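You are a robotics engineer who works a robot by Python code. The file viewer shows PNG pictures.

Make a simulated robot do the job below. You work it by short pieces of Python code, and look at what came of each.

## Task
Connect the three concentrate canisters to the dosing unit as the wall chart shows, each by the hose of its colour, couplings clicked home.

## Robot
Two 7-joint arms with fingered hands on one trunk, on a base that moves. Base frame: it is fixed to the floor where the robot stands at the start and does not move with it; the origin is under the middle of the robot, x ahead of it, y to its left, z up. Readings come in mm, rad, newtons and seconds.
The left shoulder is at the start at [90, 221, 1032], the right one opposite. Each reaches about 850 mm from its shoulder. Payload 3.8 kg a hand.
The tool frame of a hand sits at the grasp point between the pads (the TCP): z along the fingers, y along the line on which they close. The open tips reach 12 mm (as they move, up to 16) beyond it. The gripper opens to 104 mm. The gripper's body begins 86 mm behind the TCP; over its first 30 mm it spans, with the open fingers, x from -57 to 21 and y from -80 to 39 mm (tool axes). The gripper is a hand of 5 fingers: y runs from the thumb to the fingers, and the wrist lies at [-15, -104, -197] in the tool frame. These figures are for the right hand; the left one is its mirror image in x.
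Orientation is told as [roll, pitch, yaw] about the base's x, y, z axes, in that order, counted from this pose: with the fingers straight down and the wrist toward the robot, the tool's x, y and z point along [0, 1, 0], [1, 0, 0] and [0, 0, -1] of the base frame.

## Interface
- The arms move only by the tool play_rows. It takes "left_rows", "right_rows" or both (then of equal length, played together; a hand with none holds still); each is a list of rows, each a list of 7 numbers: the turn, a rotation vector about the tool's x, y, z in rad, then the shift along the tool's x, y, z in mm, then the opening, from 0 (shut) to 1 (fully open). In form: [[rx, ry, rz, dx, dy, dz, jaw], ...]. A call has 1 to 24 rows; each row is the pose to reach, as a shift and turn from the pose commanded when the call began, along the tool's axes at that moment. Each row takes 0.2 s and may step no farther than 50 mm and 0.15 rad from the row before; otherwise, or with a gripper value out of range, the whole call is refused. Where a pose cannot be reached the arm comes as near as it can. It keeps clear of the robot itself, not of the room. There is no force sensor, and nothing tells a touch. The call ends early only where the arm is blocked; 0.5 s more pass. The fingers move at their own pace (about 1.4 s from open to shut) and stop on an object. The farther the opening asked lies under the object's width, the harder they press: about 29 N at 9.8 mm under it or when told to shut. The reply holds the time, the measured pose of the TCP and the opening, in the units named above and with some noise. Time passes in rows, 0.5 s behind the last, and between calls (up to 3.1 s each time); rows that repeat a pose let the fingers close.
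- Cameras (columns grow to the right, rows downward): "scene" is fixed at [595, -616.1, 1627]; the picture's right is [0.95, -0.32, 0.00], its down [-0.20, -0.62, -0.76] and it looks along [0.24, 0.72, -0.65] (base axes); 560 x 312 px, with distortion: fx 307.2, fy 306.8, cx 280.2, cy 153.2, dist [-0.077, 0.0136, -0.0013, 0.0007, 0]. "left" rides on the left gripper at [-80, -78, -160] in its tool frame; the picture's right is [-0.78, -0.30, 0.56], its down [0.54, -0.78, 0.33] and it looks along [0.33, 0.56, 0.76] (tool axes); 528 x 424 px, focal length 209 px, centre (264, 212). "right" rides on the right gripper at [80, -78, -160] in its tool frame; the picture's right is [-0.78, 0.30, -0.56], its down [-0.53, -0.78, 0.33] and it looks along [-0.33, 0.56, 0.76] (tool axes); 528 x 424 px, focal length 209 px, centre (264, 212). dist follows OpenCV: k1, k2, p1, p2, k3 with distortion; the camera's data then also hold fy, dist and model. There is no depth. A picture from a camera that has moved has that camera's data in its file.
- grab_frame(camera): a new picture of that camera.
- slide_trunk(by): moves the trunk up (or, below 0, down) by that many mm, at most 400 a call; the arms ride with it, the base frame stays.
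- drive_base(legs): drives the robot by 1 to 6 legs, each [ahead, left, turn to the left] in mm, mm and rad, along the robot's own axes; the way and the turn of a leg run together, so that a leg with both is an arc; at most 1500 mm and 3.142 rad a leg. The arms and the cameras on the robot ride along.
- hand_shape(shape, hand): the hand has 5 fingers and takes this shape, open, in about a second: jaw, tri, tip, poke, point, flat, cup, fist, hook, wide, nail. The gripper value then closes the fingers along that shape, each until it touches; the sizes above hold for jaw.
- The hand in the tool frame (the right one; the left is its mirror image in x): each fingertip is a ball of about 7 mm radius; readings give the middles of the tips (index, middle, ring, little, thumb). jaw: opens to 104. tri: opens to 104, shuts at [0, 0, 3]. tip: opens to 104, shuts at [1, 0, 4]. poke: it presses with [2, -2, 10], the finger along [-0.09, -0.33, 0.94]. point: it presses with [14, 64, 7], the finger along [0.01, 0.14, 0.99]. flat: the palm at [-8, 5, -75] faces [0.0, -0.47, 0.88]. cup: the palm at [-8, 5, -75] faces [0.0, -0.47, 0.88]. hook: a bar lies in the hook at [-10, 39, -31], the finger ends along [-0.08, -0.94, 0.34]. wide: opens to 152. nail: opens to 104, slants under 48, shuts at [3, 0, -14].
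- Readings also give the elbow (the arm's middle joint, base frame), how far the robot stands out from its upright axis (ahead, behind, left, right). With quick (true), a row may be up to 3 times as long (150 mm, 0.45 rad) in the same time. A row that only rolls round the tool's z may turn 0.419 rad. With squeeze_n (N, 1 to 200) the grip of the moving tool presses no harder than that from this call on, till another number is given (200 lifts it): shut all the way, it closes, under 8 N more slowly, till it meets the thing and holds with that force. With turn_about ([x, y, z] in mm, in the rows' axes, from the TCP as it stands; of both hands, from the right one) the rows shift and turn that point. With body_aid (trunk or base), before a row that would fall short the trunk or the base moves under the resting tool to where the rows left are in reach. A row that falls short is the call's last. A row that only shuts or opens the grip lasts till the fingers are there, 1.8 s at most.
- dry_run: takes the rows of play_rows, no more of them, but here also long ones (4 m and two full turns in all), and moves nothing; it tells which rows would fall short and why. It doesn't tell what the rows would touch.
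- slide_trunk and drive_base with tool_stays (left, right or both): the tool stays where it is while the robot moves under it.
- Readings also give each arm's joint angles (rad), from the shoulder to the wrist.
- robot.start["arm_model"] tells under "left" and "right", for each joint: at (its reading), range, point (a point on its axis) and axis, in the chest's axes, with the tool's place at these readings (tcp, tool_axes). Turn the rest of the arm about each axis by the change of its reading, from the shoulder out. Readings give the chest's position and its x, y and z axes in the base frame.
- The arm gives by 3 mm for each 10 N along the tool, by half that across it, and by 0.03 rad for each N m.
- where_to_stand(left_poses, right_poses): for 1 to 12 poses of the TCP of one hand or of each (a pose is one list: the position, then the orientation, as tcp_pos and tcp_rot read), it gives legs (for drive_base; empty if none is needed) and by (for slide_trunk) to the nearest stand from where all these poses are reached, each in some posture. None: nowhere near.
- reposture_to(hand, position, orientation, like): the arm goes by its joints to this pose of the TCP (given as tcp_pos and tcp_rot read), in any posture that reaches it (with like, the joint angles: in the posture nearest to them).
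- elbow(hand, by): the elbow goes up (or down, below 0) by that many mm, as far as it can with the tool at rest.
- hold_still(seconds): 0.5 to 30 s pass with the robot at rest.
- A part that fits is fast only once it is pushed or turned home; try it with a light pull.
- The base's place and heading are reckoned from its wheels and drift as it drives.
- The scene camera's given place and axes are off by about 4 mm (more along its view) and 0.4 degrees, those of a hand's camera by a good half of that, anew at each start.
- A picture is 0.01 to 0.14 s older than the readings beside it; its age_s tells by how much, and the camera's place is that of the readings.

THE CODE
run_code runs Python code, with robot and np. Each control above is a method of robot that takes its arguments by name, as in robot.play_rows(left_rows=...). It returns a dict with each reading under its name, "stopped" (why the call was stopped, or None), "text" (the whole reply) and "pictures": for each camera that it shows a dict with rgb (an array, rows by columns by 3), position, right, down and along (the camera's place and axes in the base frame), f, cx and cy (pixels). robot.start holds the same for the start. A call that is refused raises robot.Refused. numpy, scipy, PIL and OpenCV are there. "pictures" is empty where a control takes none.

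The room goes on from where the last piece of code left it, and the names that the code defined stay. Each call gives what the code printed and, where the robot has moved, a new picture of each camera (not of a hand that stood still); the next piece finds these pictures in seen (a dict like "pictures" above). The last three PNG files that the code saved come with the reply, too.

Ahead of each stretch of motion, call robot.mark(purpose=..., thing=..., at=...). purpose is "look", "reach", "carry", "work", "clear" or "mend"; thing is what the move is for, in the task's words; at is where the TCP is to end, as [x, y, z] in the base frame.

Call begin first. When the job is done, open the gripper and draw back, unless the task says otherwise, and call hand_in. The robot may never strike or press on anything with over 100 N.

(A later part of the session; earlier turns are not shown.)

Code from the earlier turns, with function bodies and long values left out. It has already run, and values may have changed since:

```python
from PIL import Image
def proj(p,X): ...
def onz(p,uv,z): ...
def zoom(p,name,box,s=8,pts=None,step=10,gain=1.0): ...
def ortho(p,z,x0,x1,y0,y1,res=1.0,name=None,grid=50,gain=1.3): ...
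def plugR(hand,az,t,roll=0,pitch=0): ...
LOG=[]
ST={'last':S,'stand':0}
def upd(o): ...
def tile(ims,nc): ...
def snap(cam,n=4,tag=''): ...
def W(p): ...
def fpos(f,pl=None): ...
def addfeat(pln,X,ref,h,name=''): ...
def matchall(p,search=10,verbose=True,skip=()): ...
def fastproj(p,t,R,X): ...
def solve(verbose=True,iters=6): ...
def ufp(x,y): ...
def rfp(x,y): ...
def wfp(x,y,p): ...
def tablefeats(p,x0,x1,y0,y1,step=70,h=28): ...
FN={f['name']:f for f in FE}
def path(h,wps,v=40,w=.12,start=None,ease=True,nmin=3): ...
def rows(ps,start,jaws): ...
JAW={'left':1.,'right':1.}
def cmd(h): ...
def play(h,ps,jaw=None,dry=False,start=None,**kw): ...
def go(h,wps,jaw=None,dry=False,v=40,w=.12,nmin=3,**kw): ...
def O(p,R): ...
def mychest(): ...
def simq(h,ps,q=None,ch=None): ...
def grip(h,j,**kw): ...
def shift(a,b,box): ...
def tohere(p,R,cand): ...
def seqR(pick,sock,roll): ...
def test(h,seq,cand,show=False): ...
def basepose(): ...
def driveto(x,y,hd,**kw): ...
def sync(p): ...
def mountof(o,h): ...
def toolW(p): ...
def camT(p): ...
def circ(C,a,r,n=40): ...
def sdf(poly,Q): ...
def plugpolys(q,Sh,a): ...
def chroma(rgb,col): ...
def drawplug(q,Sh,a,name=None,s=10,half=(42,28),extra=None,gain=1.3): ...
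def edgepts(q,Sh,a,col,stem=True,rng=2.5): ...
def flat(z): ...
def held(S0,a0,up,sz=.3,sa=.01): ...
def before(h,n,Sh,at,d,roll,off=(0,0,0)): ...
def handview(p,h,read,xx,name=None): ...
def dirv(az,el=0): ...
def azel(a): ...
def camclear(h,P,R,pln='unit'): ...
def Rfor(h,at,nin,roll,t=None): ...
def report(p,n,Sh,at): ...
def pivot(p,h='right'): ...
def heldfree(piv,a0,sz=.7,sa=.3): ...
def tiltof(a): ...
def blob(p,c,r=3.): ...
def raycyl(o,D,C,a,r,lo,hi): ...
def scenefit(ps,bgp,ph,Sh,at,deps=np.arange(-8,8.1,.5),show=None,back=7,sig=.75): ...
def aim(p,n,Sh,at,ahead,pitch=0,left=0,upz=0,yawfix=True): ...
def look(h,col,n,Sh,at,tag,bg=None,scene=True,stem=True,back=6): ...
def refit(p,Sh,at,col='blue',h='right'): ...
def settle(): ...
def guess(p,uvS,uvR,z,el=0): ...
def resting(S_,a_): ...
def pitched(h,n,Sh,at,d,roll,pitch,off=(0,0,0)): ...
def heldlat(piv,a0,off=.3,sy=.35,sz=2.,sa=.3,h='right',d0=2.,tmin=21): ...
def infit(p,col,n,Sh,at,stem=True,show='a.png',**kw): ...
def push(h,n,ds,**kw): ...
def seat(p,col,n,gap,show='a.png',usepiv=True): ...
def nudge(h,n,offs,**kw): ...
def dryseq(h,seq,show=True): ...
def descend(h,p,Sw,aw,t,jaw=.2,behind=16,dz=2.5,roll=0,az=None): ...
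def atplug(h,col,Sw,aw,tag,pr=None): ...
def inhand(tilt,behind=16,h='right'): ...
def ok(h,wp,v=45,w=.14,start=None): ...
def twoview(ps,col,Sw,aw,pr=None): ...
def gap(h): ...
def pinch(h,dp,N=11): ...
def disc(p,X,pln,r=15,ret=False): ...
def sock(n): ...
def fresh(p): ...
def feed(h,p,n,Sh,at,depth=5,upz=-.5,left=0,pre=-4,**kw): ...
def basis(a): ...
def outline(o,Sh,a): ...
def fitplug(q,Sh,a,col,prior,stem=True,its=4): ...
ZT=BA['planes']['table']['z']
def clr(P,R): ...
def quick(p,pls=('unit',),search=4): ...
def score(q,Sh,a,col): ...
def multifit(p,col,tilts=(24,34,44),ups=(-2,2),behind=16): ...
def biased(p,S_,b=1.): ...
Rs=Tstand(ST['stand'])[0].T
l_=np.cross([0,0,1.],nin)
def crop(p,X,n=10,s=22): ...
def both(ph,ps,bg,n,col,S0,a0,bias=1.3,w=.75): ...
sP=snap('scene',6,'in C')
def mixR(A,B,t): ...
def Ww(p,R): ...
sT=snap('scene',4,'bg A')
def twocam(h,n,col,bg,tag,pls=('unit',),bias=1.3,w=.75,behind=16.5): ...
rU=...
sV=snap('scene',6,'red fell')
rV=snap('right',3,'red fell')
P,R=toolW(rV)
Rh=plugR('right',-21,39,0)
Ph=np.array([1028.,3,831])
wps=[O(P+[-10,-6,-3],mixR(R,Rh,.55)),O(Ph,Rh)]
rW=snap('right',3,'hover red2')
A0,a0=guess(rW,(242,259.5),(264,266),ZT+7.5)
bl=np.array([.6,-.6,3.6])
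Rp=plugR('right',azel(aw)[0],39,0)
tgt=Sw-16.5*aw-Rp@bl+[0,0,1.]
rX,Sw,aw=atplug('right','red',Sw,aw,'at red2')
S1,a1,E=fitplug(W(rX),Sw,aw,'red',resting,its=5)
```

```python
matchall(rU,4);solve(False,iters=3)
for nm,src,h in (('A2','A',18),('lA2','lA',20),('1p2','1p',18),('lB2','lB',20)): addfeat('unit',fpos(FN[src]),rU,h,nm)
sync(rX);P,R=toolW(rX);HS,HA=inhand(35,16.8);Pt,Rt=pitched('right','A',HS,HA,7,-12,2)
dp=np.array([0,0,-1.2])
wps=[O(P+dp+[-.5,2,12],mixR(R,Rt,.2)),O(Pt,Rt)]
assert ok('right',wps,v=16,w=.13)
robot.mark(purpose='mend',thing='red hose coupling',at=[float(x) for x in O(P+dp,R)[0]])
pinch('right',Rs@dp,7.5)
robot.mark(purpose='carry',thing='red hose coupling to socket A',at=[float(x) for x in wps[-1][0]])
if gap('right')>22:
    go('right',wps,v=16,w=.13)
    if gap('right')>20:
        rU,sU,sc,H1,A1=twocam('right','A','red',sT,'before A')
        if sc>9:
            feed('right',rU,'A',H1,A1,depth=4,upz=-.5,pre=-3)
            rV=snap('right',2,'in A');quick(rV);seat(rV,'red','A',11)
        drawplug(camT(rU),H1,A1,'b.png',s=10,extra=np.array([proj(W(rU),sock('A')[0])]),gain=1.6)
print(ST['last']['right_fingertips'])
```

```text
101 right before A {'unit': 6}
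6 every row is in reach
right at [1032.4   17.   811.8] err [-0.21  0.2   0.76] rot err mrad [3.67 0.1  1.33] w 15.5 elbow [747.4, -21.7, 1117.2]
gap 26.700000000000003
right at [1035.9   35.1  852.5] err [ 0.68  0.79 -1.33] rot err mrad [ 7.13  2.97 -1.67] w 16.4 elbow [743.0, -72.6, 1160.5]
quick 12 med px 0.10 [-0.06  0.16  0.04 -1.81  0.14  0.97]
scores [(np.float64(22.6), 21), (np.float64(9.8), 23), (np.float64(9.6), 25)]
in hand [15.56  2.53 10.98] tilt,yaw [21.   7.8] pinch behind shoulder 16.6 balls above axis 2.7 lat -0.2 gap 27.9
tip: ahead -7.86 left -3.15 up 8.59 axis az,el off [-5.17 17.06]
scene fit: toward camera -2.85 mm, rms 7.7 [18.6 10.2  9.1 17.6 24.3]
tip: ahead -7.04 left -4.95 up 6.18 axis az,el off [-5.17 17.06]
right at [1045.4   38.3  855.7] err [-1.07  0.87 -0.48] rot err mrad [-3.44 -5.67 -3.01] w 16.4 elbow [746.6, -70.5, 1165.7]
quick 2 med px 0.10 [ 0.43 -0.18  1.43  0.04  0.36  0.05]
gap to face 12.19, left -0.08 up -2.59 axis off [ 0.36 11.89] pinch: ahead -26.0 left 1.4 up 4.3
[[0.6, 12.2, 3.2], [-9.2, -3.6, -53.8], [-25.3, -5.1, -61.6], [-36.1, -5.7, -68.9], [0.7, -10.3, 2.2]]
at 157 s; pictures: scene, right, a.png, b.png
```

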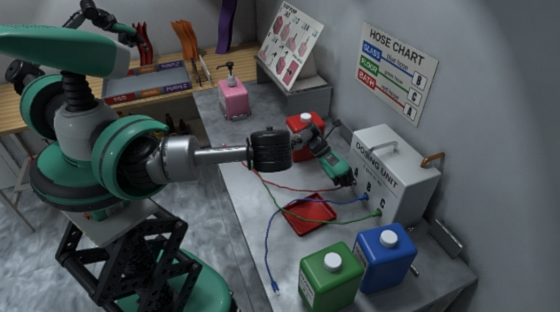

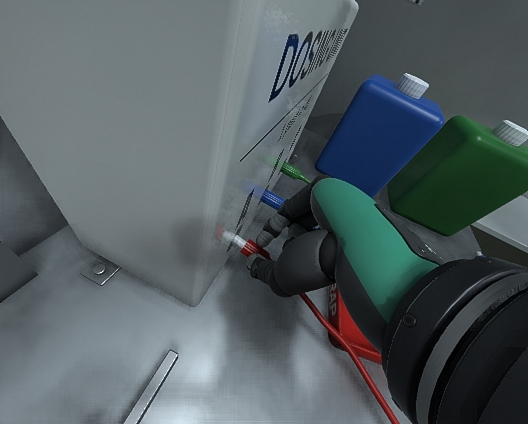

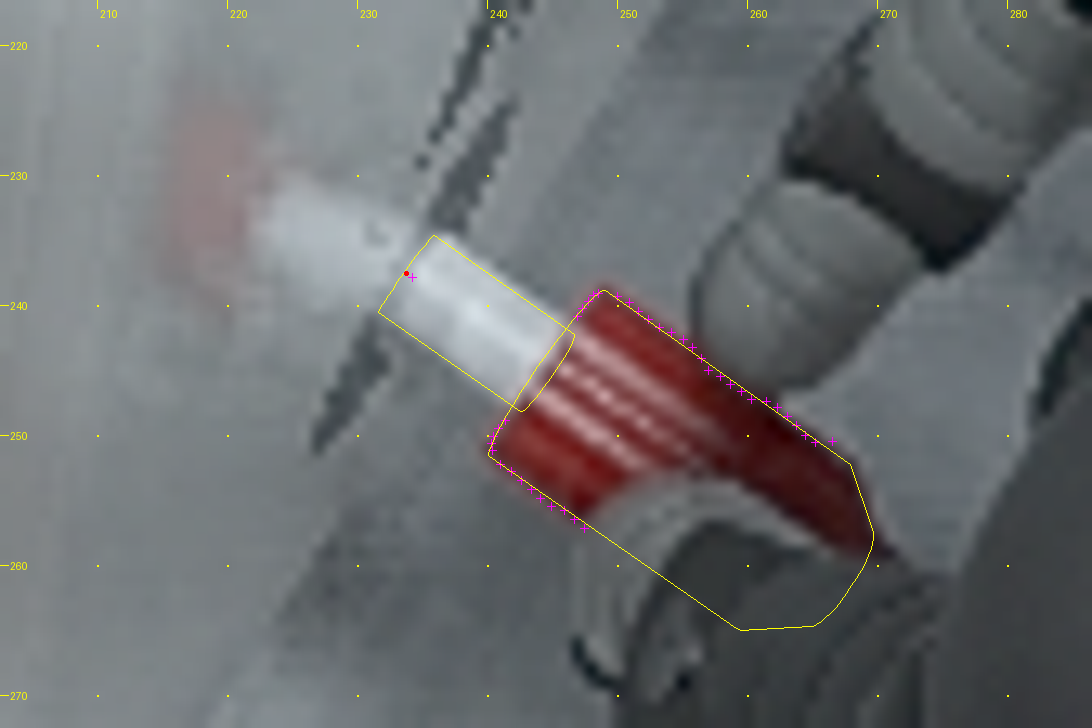

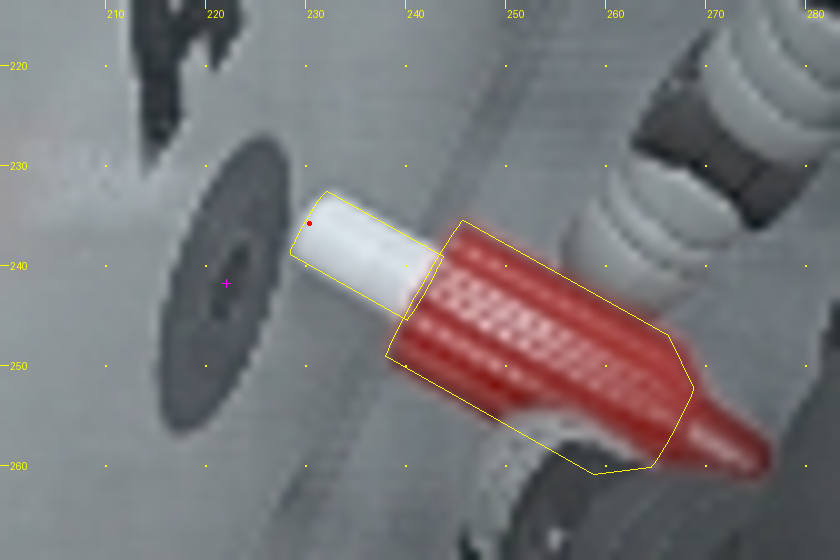

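```python
rY=snap('right',3,'at A');sY=snap('scene',8,'at A');matchall(rY,4);solve(False,iters=3)
print(rV['read']['time_s'],rY['read']['time_s'],rY['read']['right_fingertips'])
q=W(rY);P,R=toolW(rY);X,nin=sock('A');print(clr(P,R))
for el in (0,5,10,15,20,25):
    a0=dirv(3.8,el);tip=X
    for s0 in (0,):
        pr=lambda A,b:[((A+b*((X-A)@nin)/(b@nin)-X)[2])/.1,(b[2]-np.sin(np.radians(el)))/.005]
        S_,a_,E=fitplug(q,X-a0*12.2,a0,'red',pr,its=5,stem=False)
        d=S_+13*a_-X;pv=P+R@pivot(rY)-S_;al=pv@a_;dd=R.T@(pv-al*a_);at=R.T@a_;up=np.cross(at,[0,1,0.]);up*=-np.sign(up[2])
        print(el,'score %.1f'%score(q,S_,a_,'red'),'tip ahead %.1f left %.1f up %.1f'%(d@nin,d@l_,d[2]),azel(a_)-azel(nin),'behind %.1f balls above %.1f lat %.1f'%(-al,dd@up,dd[1]),np.round(tiltof(at),1))
        scenefit(sY,sT,rY,R.T@(S_-P),at,back=2,deps=np.arange(-6,6.1,.5))
Image.fromarray(tile([crop(sY,X),crop(sU,X),crop(sT,X),crop(sP,sock('C')[0])],2)).save('b.png')
zoom(rY,'a.png',(205,205,295,285),s=12,gain=1.5,pts=[proj(q,X)])
```

```text
111 right at A {'unit': 2}
156.8 156.8 [[0.6, 12.2, 3.2], [-9.2, -3.6, -53.8], [-25.3, -5.1, -61.6], [-36.1, -5.7, -68.9], [0.7, -10.3, 2.2]]
(array([1040.,  146., 1026.]), 4.6, 171.6)
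0 score 16.9 tip ahead 0.4 left -0.3 up -0.0 [-8.27  0.  ] behind 13.3 balls above 3.6 lat 2.7 [23.6 15.7]
scene fit: toward camera -0.18 mm, rms 11.3 [12.7 12.  11.4 11.3 11.7 12.6 13.6]
5 score 16.8 tip ahead 1.0 left -0.3 up 0.1 [-4.73  5.  ] behind 13.6 balls above 6.1 lat 1.6 [17.9 13.1]
scene fit: toward camera -0.08 mm, rms 10.3 [12.5 11.4 10.6 10.3 10.7 11.5 12.6]
10 score 17.1 tip ahead 0.8 left -0.0 up 0.1 [-0.81 10.  ] behind 12.7 balls above 8.5 lat 0.3 [12.3 10. ]
scene fit: toward camera 0.14 mm, rms 10.9 [12.9 12.  11.2 10.9 11.1 11.9 12.9]
15 score 17.1 tip ahead 0.1 left 0.2 up 0.0 [ 3.12 14.99] behind 11.0 balls above 10.9 lat -1.0 [6.7 7. ]
scene fit: toward camera 0.69 mm, rms 11.6 [13.  12.2 11.7 11.6 11.7 12.4 13.3]
20 score 16.7 tip ahead -0.7 left 0.3 up -0.2 [ 7.64 19.99] behind 8.9 balls above 13.2 lat -2.2 [1.1 3.5]
scene fit: toward camera 0.69 mm, rms 12.6 [13.9 13.4 13.  12.6 12.7 13.1 13.6]
25 score 16.1 tip ahead -1.6 left 0.2 up -0.7 [12.19 24.98] behind 6.3 balls above 15.3 lat -3.4 [-4.6  0.3]
scene fit: toward camera 1.48 mm, rms 13.5 [14.2 13.8 13.6 13.5 13.7 14.  14.4]
at 157 s; pictures: b.png, a.png
```

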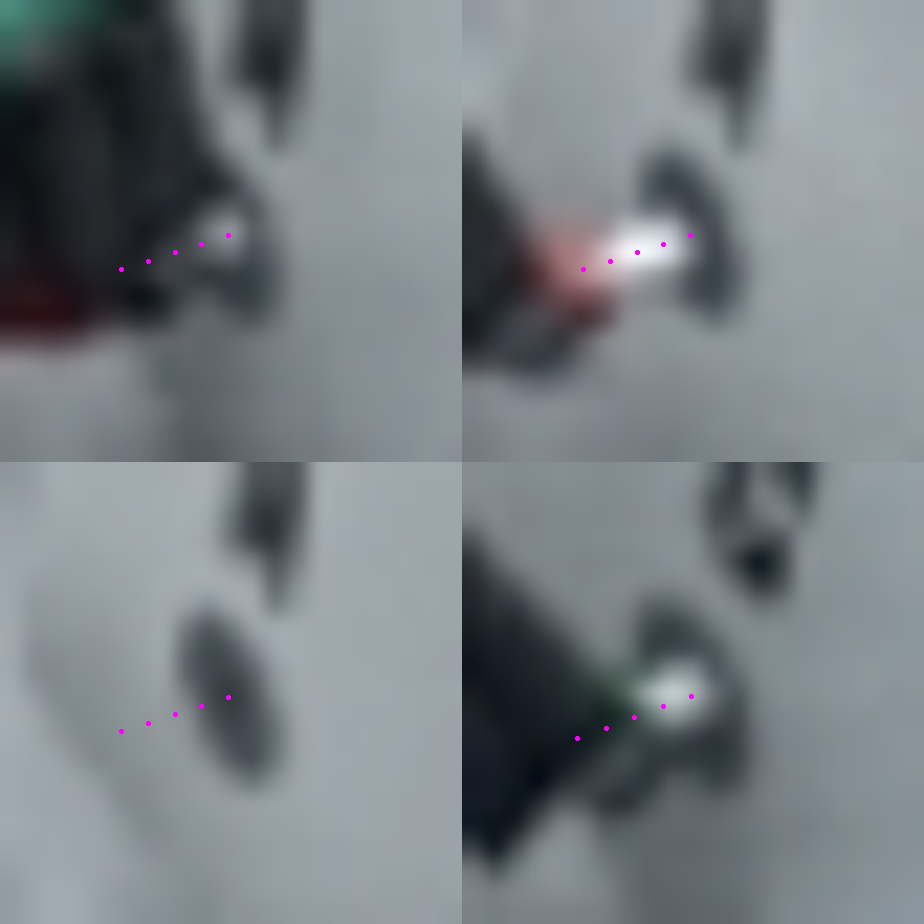

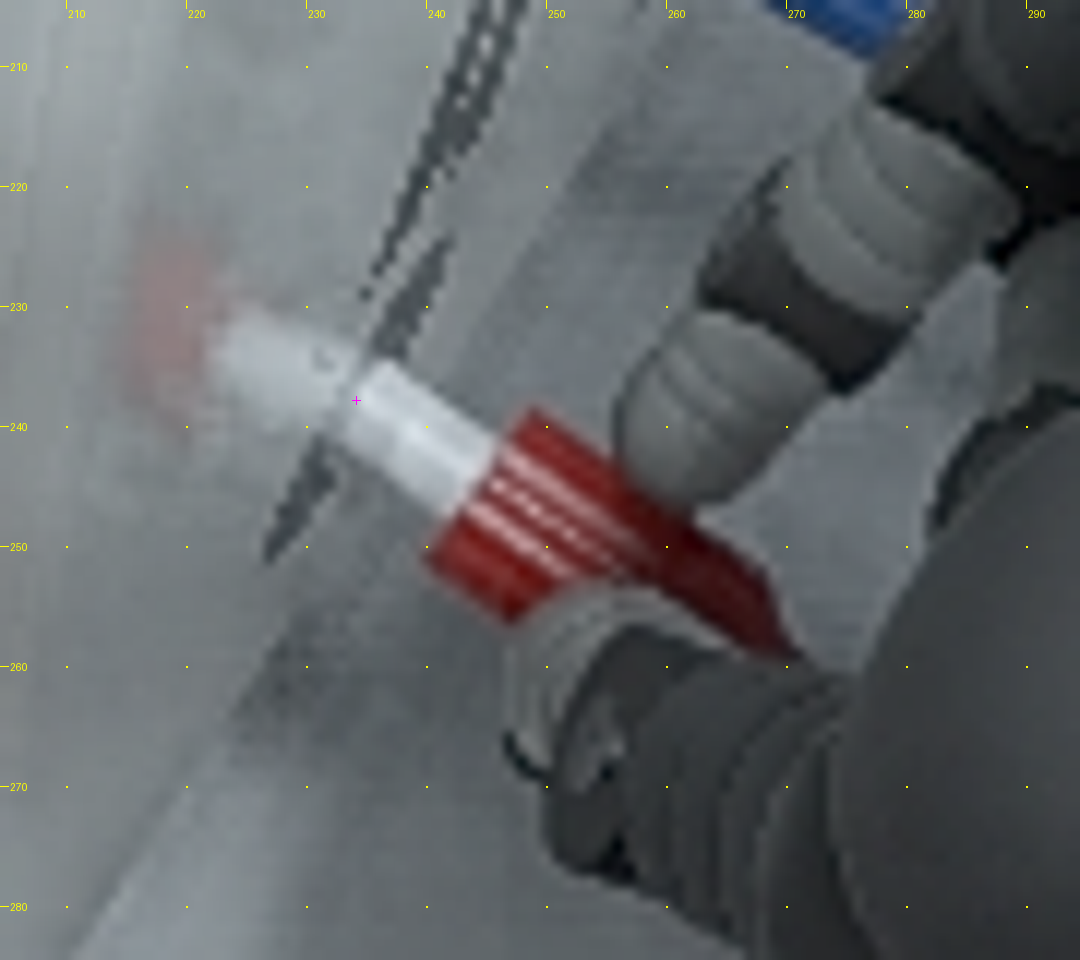

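```python
robot.mark(purpose='work',thing='red hose coupling into socket A',at=[float(x) for x in cmd('right')[0]+7*Rs@nin+[0,0,4]])
nudge('right','A',[(2,-.3,2.4),(4.5,-.6,3.8),(7,-.8,4.2)])
rY=snap('right',2,'in A');quick(rY);sY=snap('scene',4,'in A')
for g in (6,10): seat(rY,'red','A',g,usepiv=False,show='a.png' if g==6 else None)
zoom(rY,'b.png',(205,205,295,285),s=10,gain=1.5,pts=[proj(W(rY),X)])
```

```text
right at [1052.4   37.9  860.4] err [-1.11  0.76  0.02] rot err mrad [-1.88 -3.33 -3.36] w 10.1 elbow [745.1, -67.3, 1164.3]
give along -1.0 left 0.8 up 0.0 [1.4, 6.6, 1.7] [0.2, -8.6, 0.7] chest [291.1, 133.0, 1169.6] t 157.9
quick: few features 0
gap to face 10.38, left 2.07 up -0.01 axis off [-11.18   0.02] pinch: ahead -18.4 left 3.0 up 9.9
gap to face 10.39, left 2.10 up -0.01 axis off [-11.32   0.02] pinch: ahead -18.4 left 3.0 up 9.9
at 158 s; pictures: scene, right, a.png, b.png
```

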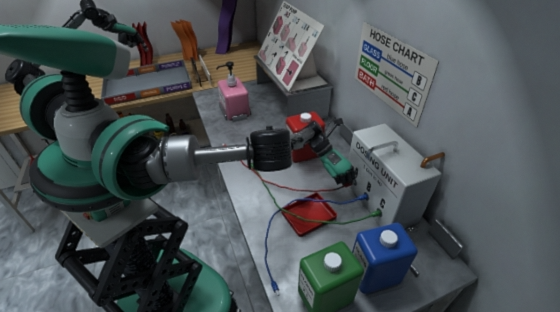

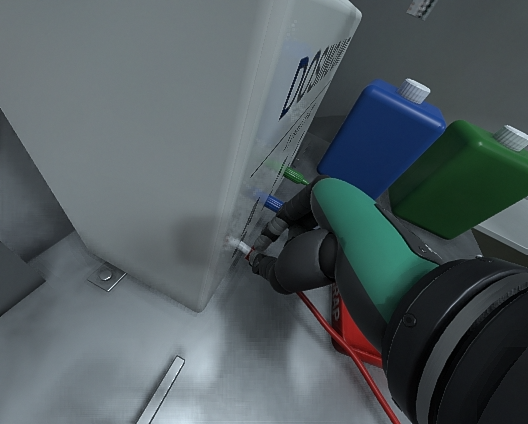

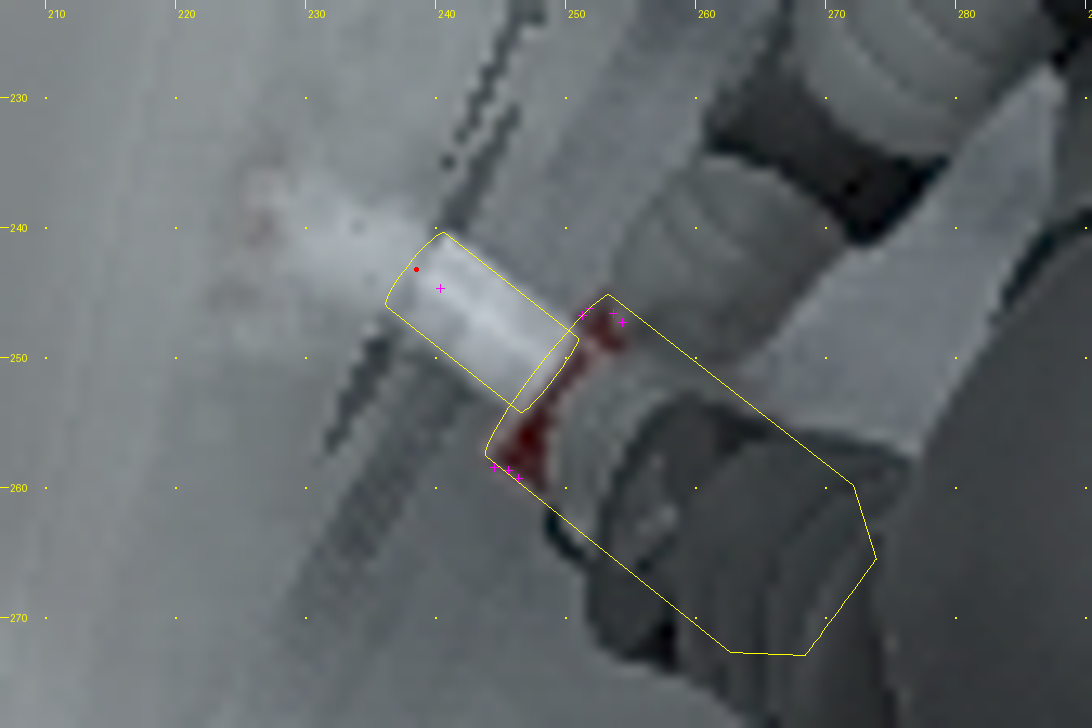

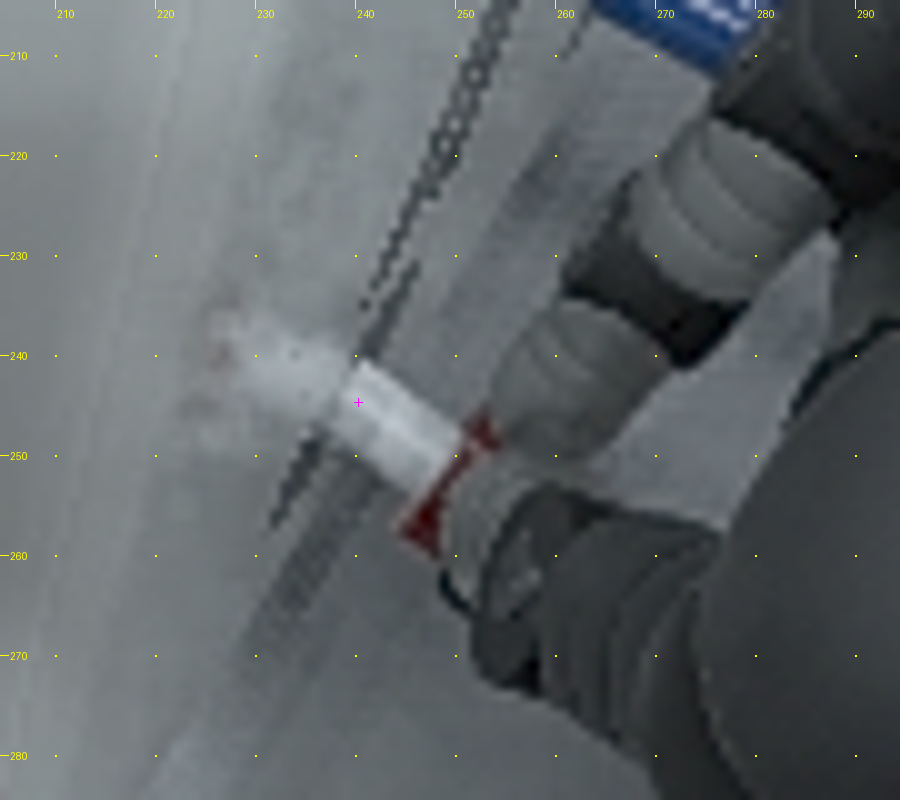

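```python
o=robot.grab_frame(camera='right');print({k:v for k,v in o.items() if k not in('pictures','text') and ('right' in k or 'time' in k)});print(o['text'][:300])
rY=snap('right',3,'in A');sY=snap('scene',8,'in A')
zoom(rY,'b.png',(205,205,335,335),s=7,gain=1.5,pts=[proj(W(rY),X)])
zoom(sY,'a.png',(305,160,385,215),s=13,gain=1.4,pts=[proj(W(sY),X-k*nin) for k in (0,12,24,35)])
```

```text
{}
taken
at 158 s; pictures: b.png, a.png
```

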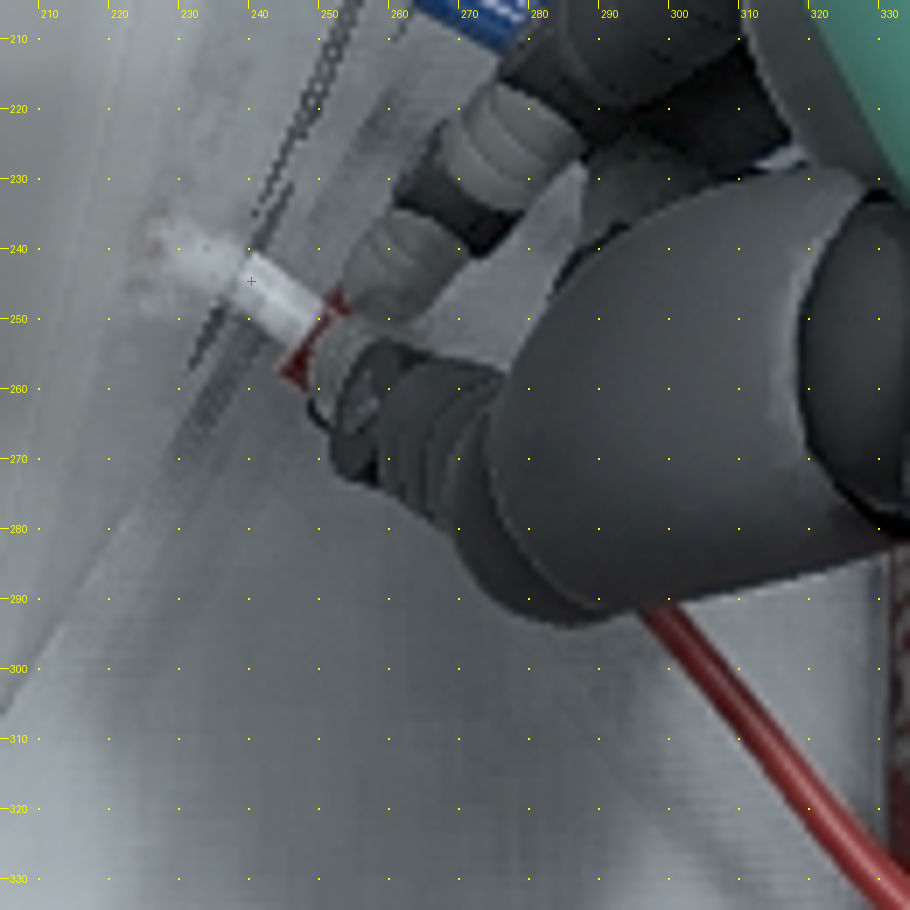

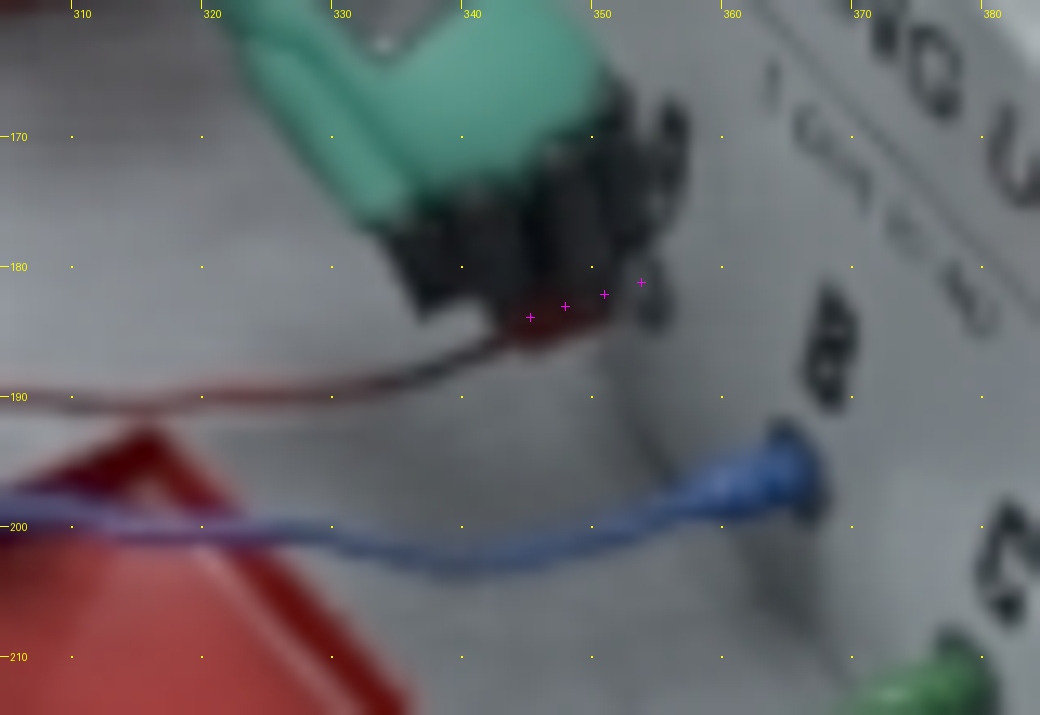

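```python
sync(rY);P,R=toolW(rY);a1=dirv(3.8-2.8,11);pv=X+1.*a1-(13+16.5)*a1
Rp=plugR('right',2,35,-5);bl=np.array([.6,-.4,3.6]);tgt=pv-Rp@bl+[0,0,-.5];print(P,tgt,clr(tgt,Rp))
ps=[O(P+[0,0,.5],R),O(P+[-1,0,1],R)]+path('right',[O((P+tgt)/2+[-2.5,0,3.5],mixR(R,Rp,.65)),O(tgt,Rp)],7,.09,start=O(P+[-1,0,1],R))
robot.mark(purpose='mend',thing='red hose coupling in socket A',at=[float(x) for x in ps[-1][0]])
play('right',ps,jaw=[.15]+[.24]*(len(ps)-1))
rZ=snap('right',3,'regrip A');matchall(rZ,4);solve(False,iters=3);sZ=snap('scene',6,'regrip A')
zoom(rZ,'b.png',(205,205,295,285),s=10,gain=1.5,pts=[proj(W(rZ),X)])
zoom(sZ,'a.png',(305,160,385,215),s=13,gain=1.4,pts=[proj(W(sZ),X-k*nin) for k in (0,12,24,35)])
```

```text
[1052.51   28.49  860.87] [1041.54   27.    846.7 ] (array([1010.,  126., 1025.]), 35.5, 154.3)
right at [1043.5   36.2  846.5] err [-0.48  0.28 -0.2 ] rot err mrad [ 1.23  0.91 -0.64] w 23.2 elbow [746.5, -80.3, 1157.8]
117 right regrip A {'unit': 10}
at 160 s; pictures: scene, right, b.png, a.png
```

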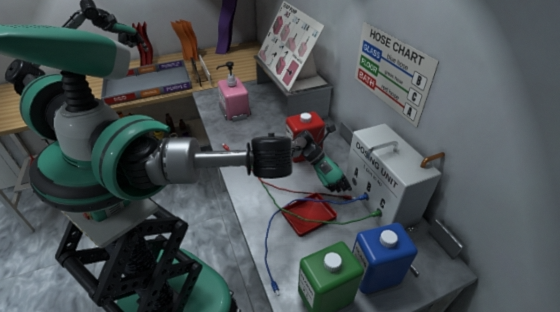

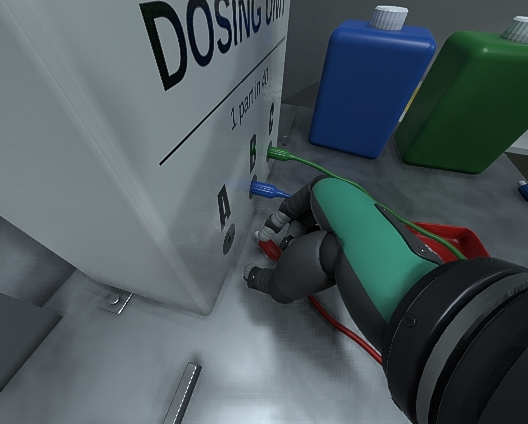

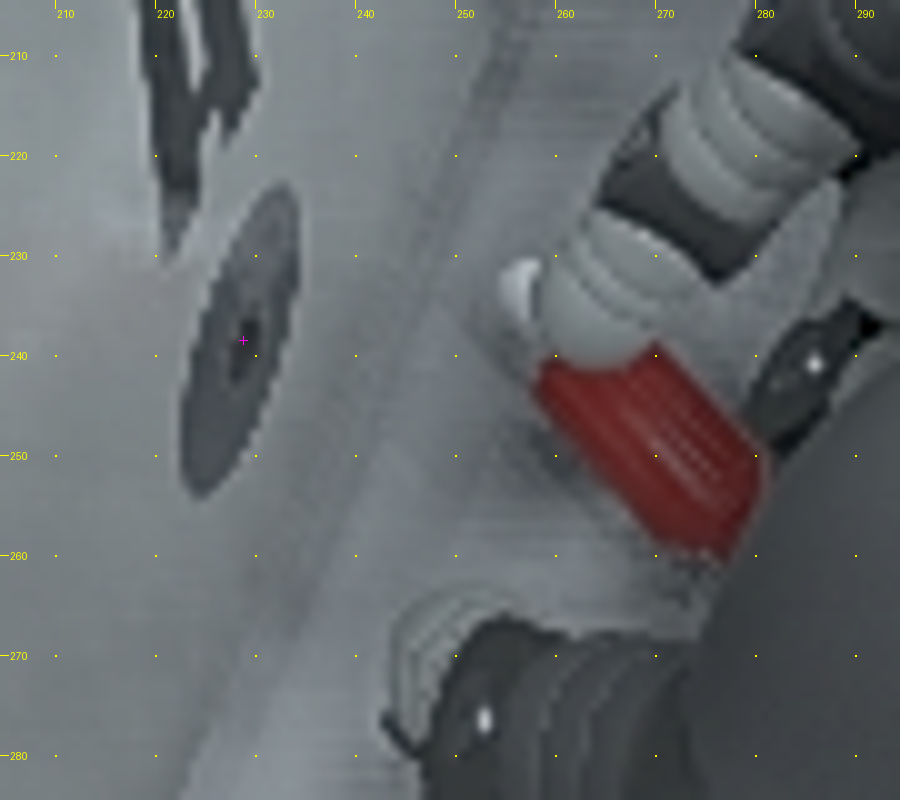

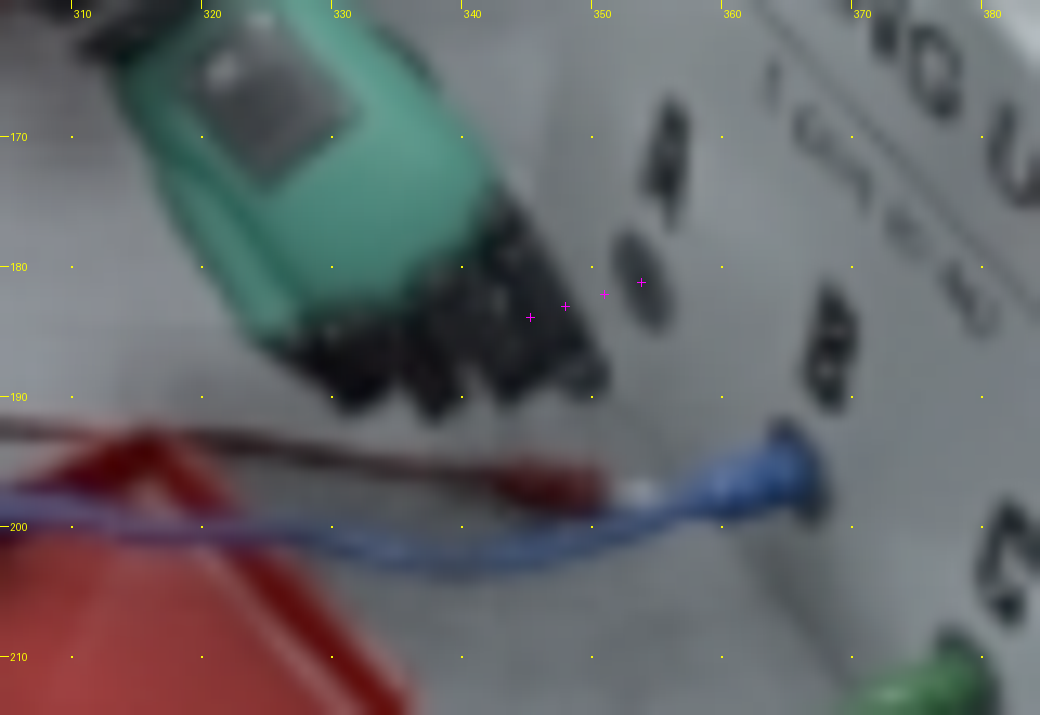

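```python
for p in LOG[28:]:
    if p['cam']=='right':
        r_=p['read'];t=np.array(r_['right_fingertips'])
        if r_['right_gripper_width']<18 and r_.get('right_shape')=='tip':
            print(p['i'],p['tag'],'t',r_['time_s'],'w',r_['right_gripper_width'],'gap %.1f'%(t[0,1]-t[4,1]),t[0],t[4],'z',r_['right_tcp_pos'][2],'mid',t[1])
ids=[i for i in (49,50,65,72,73,74,76,83,101) ]+[rU['i']]
ims=[np.array(zoom(LOG[i],None,(222,215,292,280),s=4,step=1000,gain=1.6)) for i in ids]
Image.fromarray(tile(ims,4)).save('a.png')
```

```text
31 pinch blue t 43.0 w 7.3 gap 26.4 [ 1.1 12.5  4.9] [  1.2 -13.9   3. ] z 812.2 mid [ -9.7  -4.3 -48.2]
32 lifted blue t 44.8 w 8.2 gap 23.8 [ 1.7 10.6  3.9] [  0.4 -13.2   2.9] z 879.7 mid [ -8.3  -1.7 -59.3]
33 before B t 49.7 w 3.7 gap 12.1 [2.3 6.  3. ] [-0.6 -6.1  2. ] z 856.7 mid [ -7.6  -4.5 -52.3]
35 after drop t 49.7 w 3.7 gap 12.1 [2.3 6.  3. ] [-0.6 -6.1  2. ] z 856.7 mid [ -7.6  -4.5 -52.3]
39 pinch blue2 t 55.0 w 12.0 gap 26.5 [ 1.9 11.3  4.6] [  0.1 -15.2   2.1] z 814.9 mid [ -7.8  -4.  -52.2]
40 before B t 57.7 w 11.0 gap 25.9 [ 0.6 10.8  4.5] [  0.8 -15.1   3.1] z 851.6 mid [ -7.3  -1.3 -58.6]
42 at B t 61.0 w 9.9 gap 16.1 [1.9 5.7 3.3] [ -0.6 -10.4   2.2] z 846.5 mid [ -7.3  -1.3 -58.6]
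44 askew t 61.0 w 9.9 gap 16.1 [1.9 5.7 3.3] [ -0.6 -10.4   2.2] z 846.5 mid [ -7.3  -1.3 -58.6]
49 pinch blue3 t 68.1 w 10.9 gap 25.5 [ 0.8 12.   4.5] [ -0.7 -13.5   3. ] z 816.9 mid [ -8.   -3.7 -53.1]
50 before B t 70.0 w 10.9 gap 25.3 [ 0.8 12.   4.5] [  1.3 -13.3   2.3] z 849.8 mid [ -7.9  -2.8 -59.1]
52 before B t 70.0 w 10.9 gap 25.3 [ 0.8 12.   4.5] [  1.3 -13.3   2.3] z 849.8 mid [ -7.9  -2.8 -59.1]
53 in B t 79.8 w 10.0 gap 25.0 [ 0.4 11.8  4.9] [  0.1 -13.2   3.1] z 852.0 mid [ -7.9  -2.8 -59.1]
55 pushed B t 81.4 w 8.0 gap 23.8 [ 1.5 12.4  4.1] [ -3.6 -11.4   1.9] z 852.3 mid [ -7.9  -2.8 -59.1]
56 pushed B t 81.4 w 8.0 gap 23.8 [ 1.5 12.4  4.1] [ -3.6 -11.4   1.9] z 852.3 mid [ -7.9  -2.8 -59.1]
57 pushed B2 t 82.6 w 7.9 gap 24.0 [ 1.5 12.4  4.1] [ -1.5 -11.6   1.7] z 853.5 mid [ -7.9  -2.8 -59.1]
58 pull B t 83.7 w 8.5 gap 25.0 [ 1.2 11.8  5.5] [  1.3 -13.2   3.9] z 852.4 mid [ -7.9  -2.8 -59.1]
59 pull B t 84.5 w 9.0 gap 25.3 [ 1.2 11.8  5.5] [  3.4 -13.5   3.1] z 852.5 mid [ -7.9  -2.8 -59.1]
66 before C t 97.9 w 0.2 gap 10.5 [2.4 2.7 4.4] [ 0.  -7.8  4. ] z 847.9 mid [ -9.   -4.3 -47.7]
72 pinch green2 t 105.5 w 14.1 gap 26.1 [ 1.1 12.6  3.2] [ -0.1 -13.5   2.7] z 815.8 mid [ -9.3  -3.5 -55. ]
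73 lift green2 t 107.1 w 14.1 gap 26.1 [ 1.1 12.6  3.2] [ -0.1 -13.5   2.7] z 860.2 mid [ -8.6  -1.5 -59.1]
74 before C t 111.3 w 14.1 gap 26.1 [ 1.1 12.6  3.2] [ -0.1 -13.5   2.7] z 851.3 mid [ -8.6  -1.5 -59.1]
76 before C t 111.3 w 14.1 gap 26.1 [ 1.1 12.6  3.2] [ -0.1 -13.5   2.7] z 851.3 mid [ -8.6  -1.5 -59.1]
77 in C t 116.5 w 7.5 gap 17.7 [0.6 9.3 2.8] [-0.2 -8.4  2.5] z 855.2 mid [ -9.4  -3.3 -51. ]
78 green fell t 116.5 w 7.5 gap 17.7 [0.6 9.3 2.8] [-0.2 -8.4  2.5] z 855.2 mid [ -9.4  -3.3 -51. ]
83 before C t 124.5 w 14.3 gap 25.9 [ 0.9 11.7  4.2] [ -0.1 -14.2   2.4] z 852.8 mid [ -8.9  -2.7 -58.8]
84 in C t 126.8 w 15.1 gap 20.6 [1.2 8.5 2.7] [  0.5 -12.1   0.9] z 850.7 mid [ -8.9  -2.7 -58.8]
85 at rim C t 126.8 w 15.1 gap 20.6 [1.2 8.5 2.7] [  0.5 -12.1   0.9] z 850.7 mid [ -8.9  -2.7 -58.8]
88 before C t 127.9 w 14.3 gap 22.2 [ 1.2 10.4  2.4] [  2.4 -11.8   1.5] z 853.0 mid [ -8.9  -2.7 -58.8]
90 in C t 129.7 w 14.2 gap 23.3 [ 1.2 10.4  2.4] [  0.3 -12.9   2.2] z 852.6 mid [ -8.9  -2.7 -58.8]
91 in C t 129.7 w 14.2 gap 23.3 [ 1.2 10.4  2.4] [  0.3 -12.9   2.2] z 852.6 mid [ -8.9  -2.7 -58.8]
93 pushed C t 131.2 w 9.3 gap 21.0 [ 1.  10.   2.9] [ -0.9 -11.    1.8] z 853.1 mid [ -7.8  -2.3 -59.3]
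94 pushed C2 t 132.2 w 9.2 gap 21.0 [ 1.  10.   2.9] [ -0.9 -11.    1.8] z 852.6 mid [ -7.8  -2.3 -59.3]
95 pull C t 133.0 w 8.6 gap 20.8 [ 1.  10.   2.9] [  1.1 -10.8   2. ] z 852.9 mid [ -7.8  -2.3 -59.3]
97 pull C t 133.5 w 8.6 gap 21.1 [ 1.  10.   2.9] [  1.9 -11.1   2.3] z 852.3 mid [ -7.8  -2.3 -59.3]
101 before A t 145.5 w 14.3 gap 27.7 [-0.1 13.3  2.7] [  1.1 -14.4   3. ] z 852.2 mid [ -7.7  -2.5 -59.7]
103 in A t 148.5 w 0.0 gap 10.2 [1.9 6.4 5.2] [ 0.3 -3.8  2.9] z 857.6 mid [ -9.1  -3.1 -53.8]
105 red fell t 148.5 w 0.0 gap 10.2 [1.9 6.4 5.2] [ 0.3 -3.8  2.9] z 857.6 mid [ -9.1  -3.1 -53.8]
108 before A t 154.6 w 16.4 gap 27.9 [ 1.1 14.   3. ] [  1.3 -13.9   2.2] z 852.5 mid [ -9.2  -3.6 -53.8]
110 in A t 156.8 w 16.4 gap 22.5 [ 0.6 12.2  3.2] [  0.7 -10.3   2.2] z 855.7 mid [ -9.2  -3.6 -53.8]
111 at A t 156.8 w 16.4 gap 22.5 [ 0.6 12.2  3.2] [  0.7 -10.3   2.2] z 855.7 mid [ -9.2  -3.6 -53.8]
113 in A t 157.9 w 10.1 gap 15.2 [1.4 6.6 1.7] [ 0.2 -8.6  0.7] z 860.4 mid [ -8.5  -3.1 -56.6]
115 in A t 157.9 w 10.1 gap 15.2 [1.4 6.6 1.7] [ 0.2 -8.6  0.7] z 860.4 mid [ -8.5  -3.1 -56.6]
at 160 s; pictures: a.png
```

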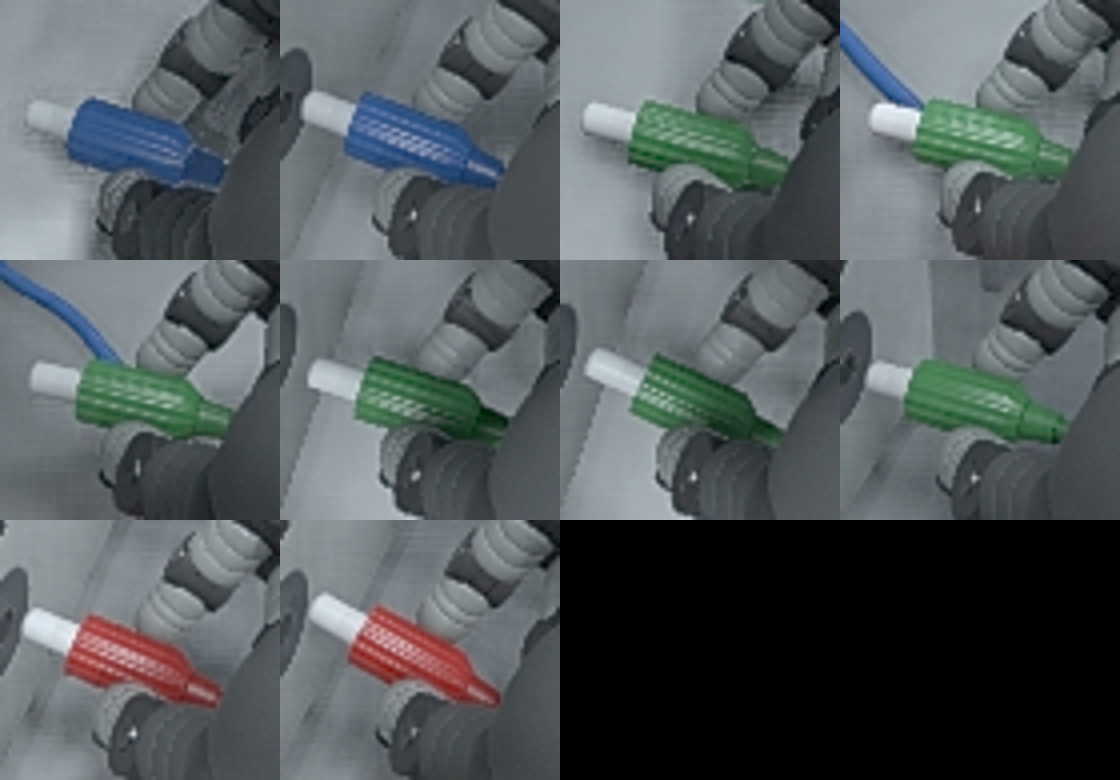

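```python
A0,a0=guess(rZ,(263.5,241),(275.5,253.5),ZT+7.5)
Sw,aw,E=fitplug(W(rZ),A0,a0,'red',flat(ZT+7.5),its=5,stem=False);print(Sw,azel(aw));drawplug(W(rZ),Sw,aw,'b.png',s=10,extra=E,gain=1.5)
sync(rZ);P,R=toolW(rZ);Rh=plugR('right',-12,34,0);Ph=np.array([1026.,14,872]);print(clr(Ph,Rh))
robot.mark(purpose='mend',thing='red hose coupling',at=[float(x) for x in O(Ph,Rh)[0]])
go('right',[O(Ph,Rh)],v=14,w=.1)
o=upd(robot.hand_shape(shape='nail',hand='right'));JAW['right']=1.;print(o['right_fingertips'],o['right_gripper_width'])
grip('right',.24)
r1=snap('right',4,'nail');s1=snap('scene',6,'nail')
zoom(r1,'a.png',(215,190,335,310),s=8,gain=1.7)
zoom(s1,'c.png',(305,155,385,210),s=13,gain=1.5)
```

```text
[1048.23   -7.    808.08] [-32.33  -0.  ]
(array([1019.,  101., 1059.]), 28.0, 128.2)
right at [1028.    22.5  872.5] err [-0.53 -0.32  0.5 ] rot err mrad [ 1.87  4.12 -0.2 ] w 23.2 elbow [742.4, -85.5, 1164.2]
[[-0.1, 55.1, 2.9], [-7.8, -4.0, -47.6], [-24.8, -7.0, -54.7], [-36.0, -8.7, -62.3], [0.2, -58.5, 2.4]] 94.4
right w 25.0 tips [[2.3, 18.9, -13.9], [-7.8, -4.0, -47.6], [-24.8, -7.0, -54.7], [-36.0, -8.7, -62.3], [1.7, -21.1, -15.4]] err [-0.63 -0.52  0.6 ] t 164.6
at 165 s; pictures: scene, right, b.png, a.png, c.png
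```

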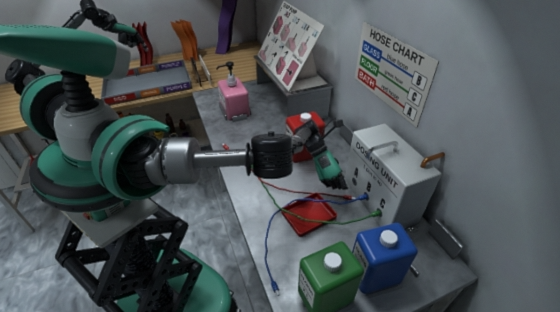

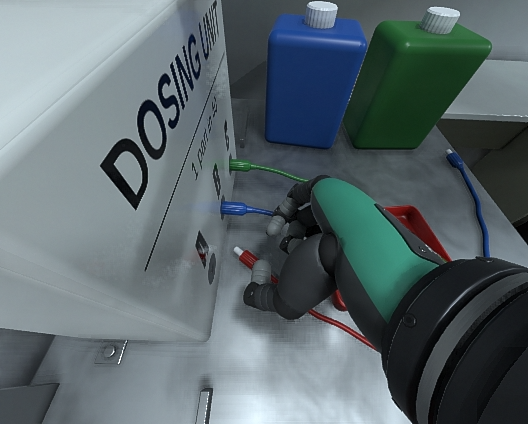

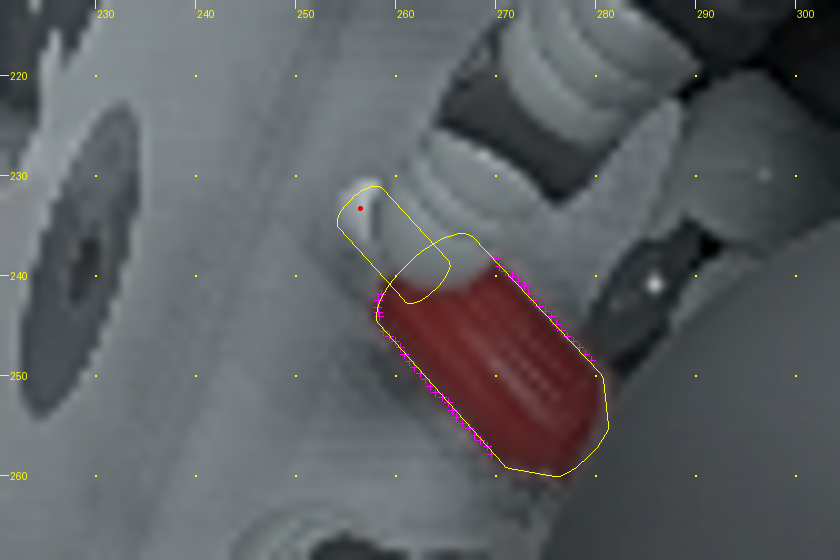

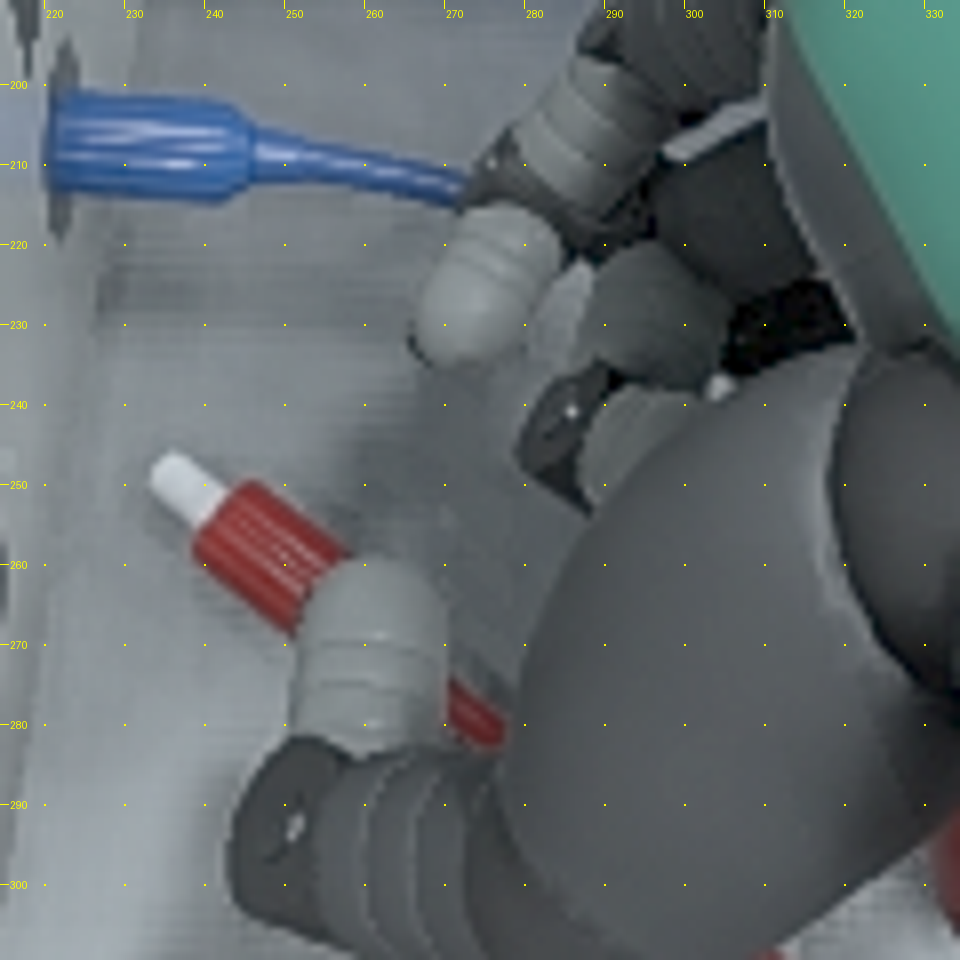

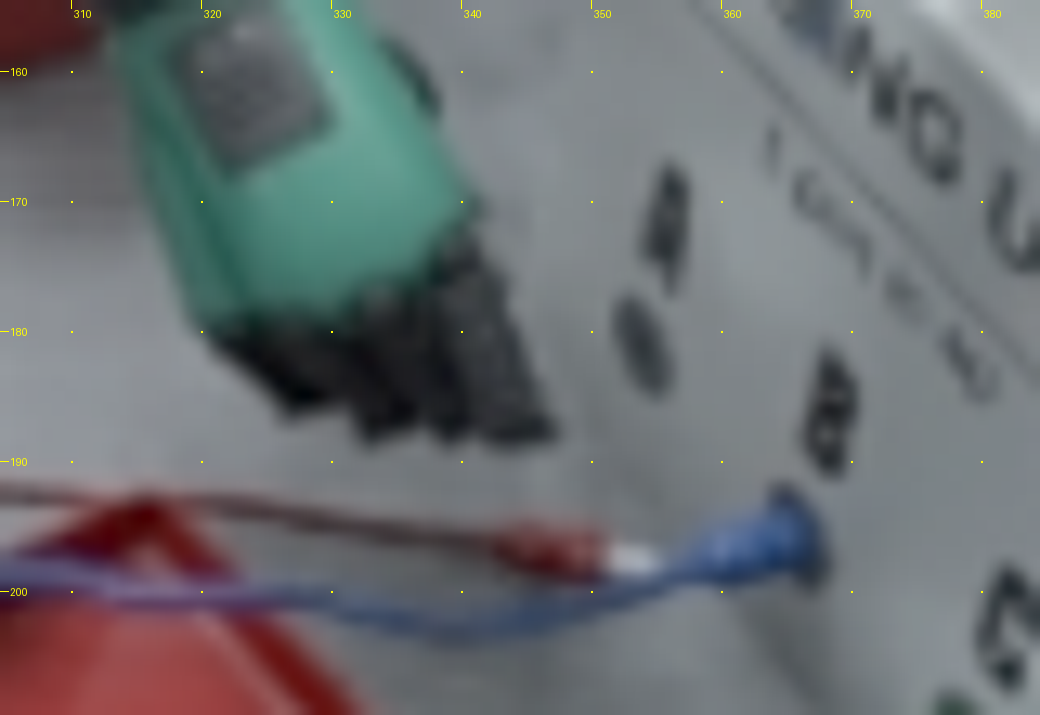

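```python
matchall(r1,4);solve(False,iters=3)
Sw,aw,E=fitplug(W(r1),Sw,aw,'red',flat(ZT+7.5),its=5);print(Sw,azel(aw));drawplug(W(r1),Sw,aw,'b.png',s=10,extra=E,gain=1.5)
BL={'right':np.array([2.,-.9,-14.6]),'left':np.array([-2.,-.9,-14.6])}
def inhand(tilt,behind=16,h='right',dl=2.):
    t_=np.radians(tilt);sg=1 if h=='right' else -1;a=np.array([sg*np.cos(t_),.0,np.sin(t_)]);return BL[h]+dl*np.array([-sg*a[2],0,abs(a[0])])+behind*a,a
sync(r1);P,R=toolW(r1);Rp=plugR('right',-22,34,0);tgt=Sw-15*aw-Rp@BL['right']+[0,0,1.2];print(tgt,clr(tgt,Rp))
wps=[O(tgt+[-1,0,26],Rp),O(tgt,Rp)];assert ok('right',wps,v=14)
robot.mark(purpose='mend',thing='red hose coupling',at=[float(x) for x in wps[-1][0]])
go('right',wps,v=14,jaw=.24)
r2,Sw,aw=atplug('right','red',Sw,aw,'at red3')
```

```text
119 right nail {'unit': 11}
[1048.77   -7.47  808.08] [-33.4   0. ]
[1041.94   -2.48  796.06] (array([1050.,   85.,  983.]), -2.0, 121.0)
8 every row is in reach
right at [1043.7    6.1  797.1] err [-0.9  -0.34  1.04] rot err mrad [-9.88  2.23 -6.6 ] w 26.0 elbow [745.6, -30.1, 1114.2]
plug [1048.68   -7.86  808.08] [-33.28   0.  ] pinch behind 15.5 left -0.5 up 2.8 tilt,yaw [34.1 11. ] [2.7, 20.1, -14.3] [1.7, -21.1, -15.4]
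at 167 s; pictures: scene, right, b.png, a.png
```

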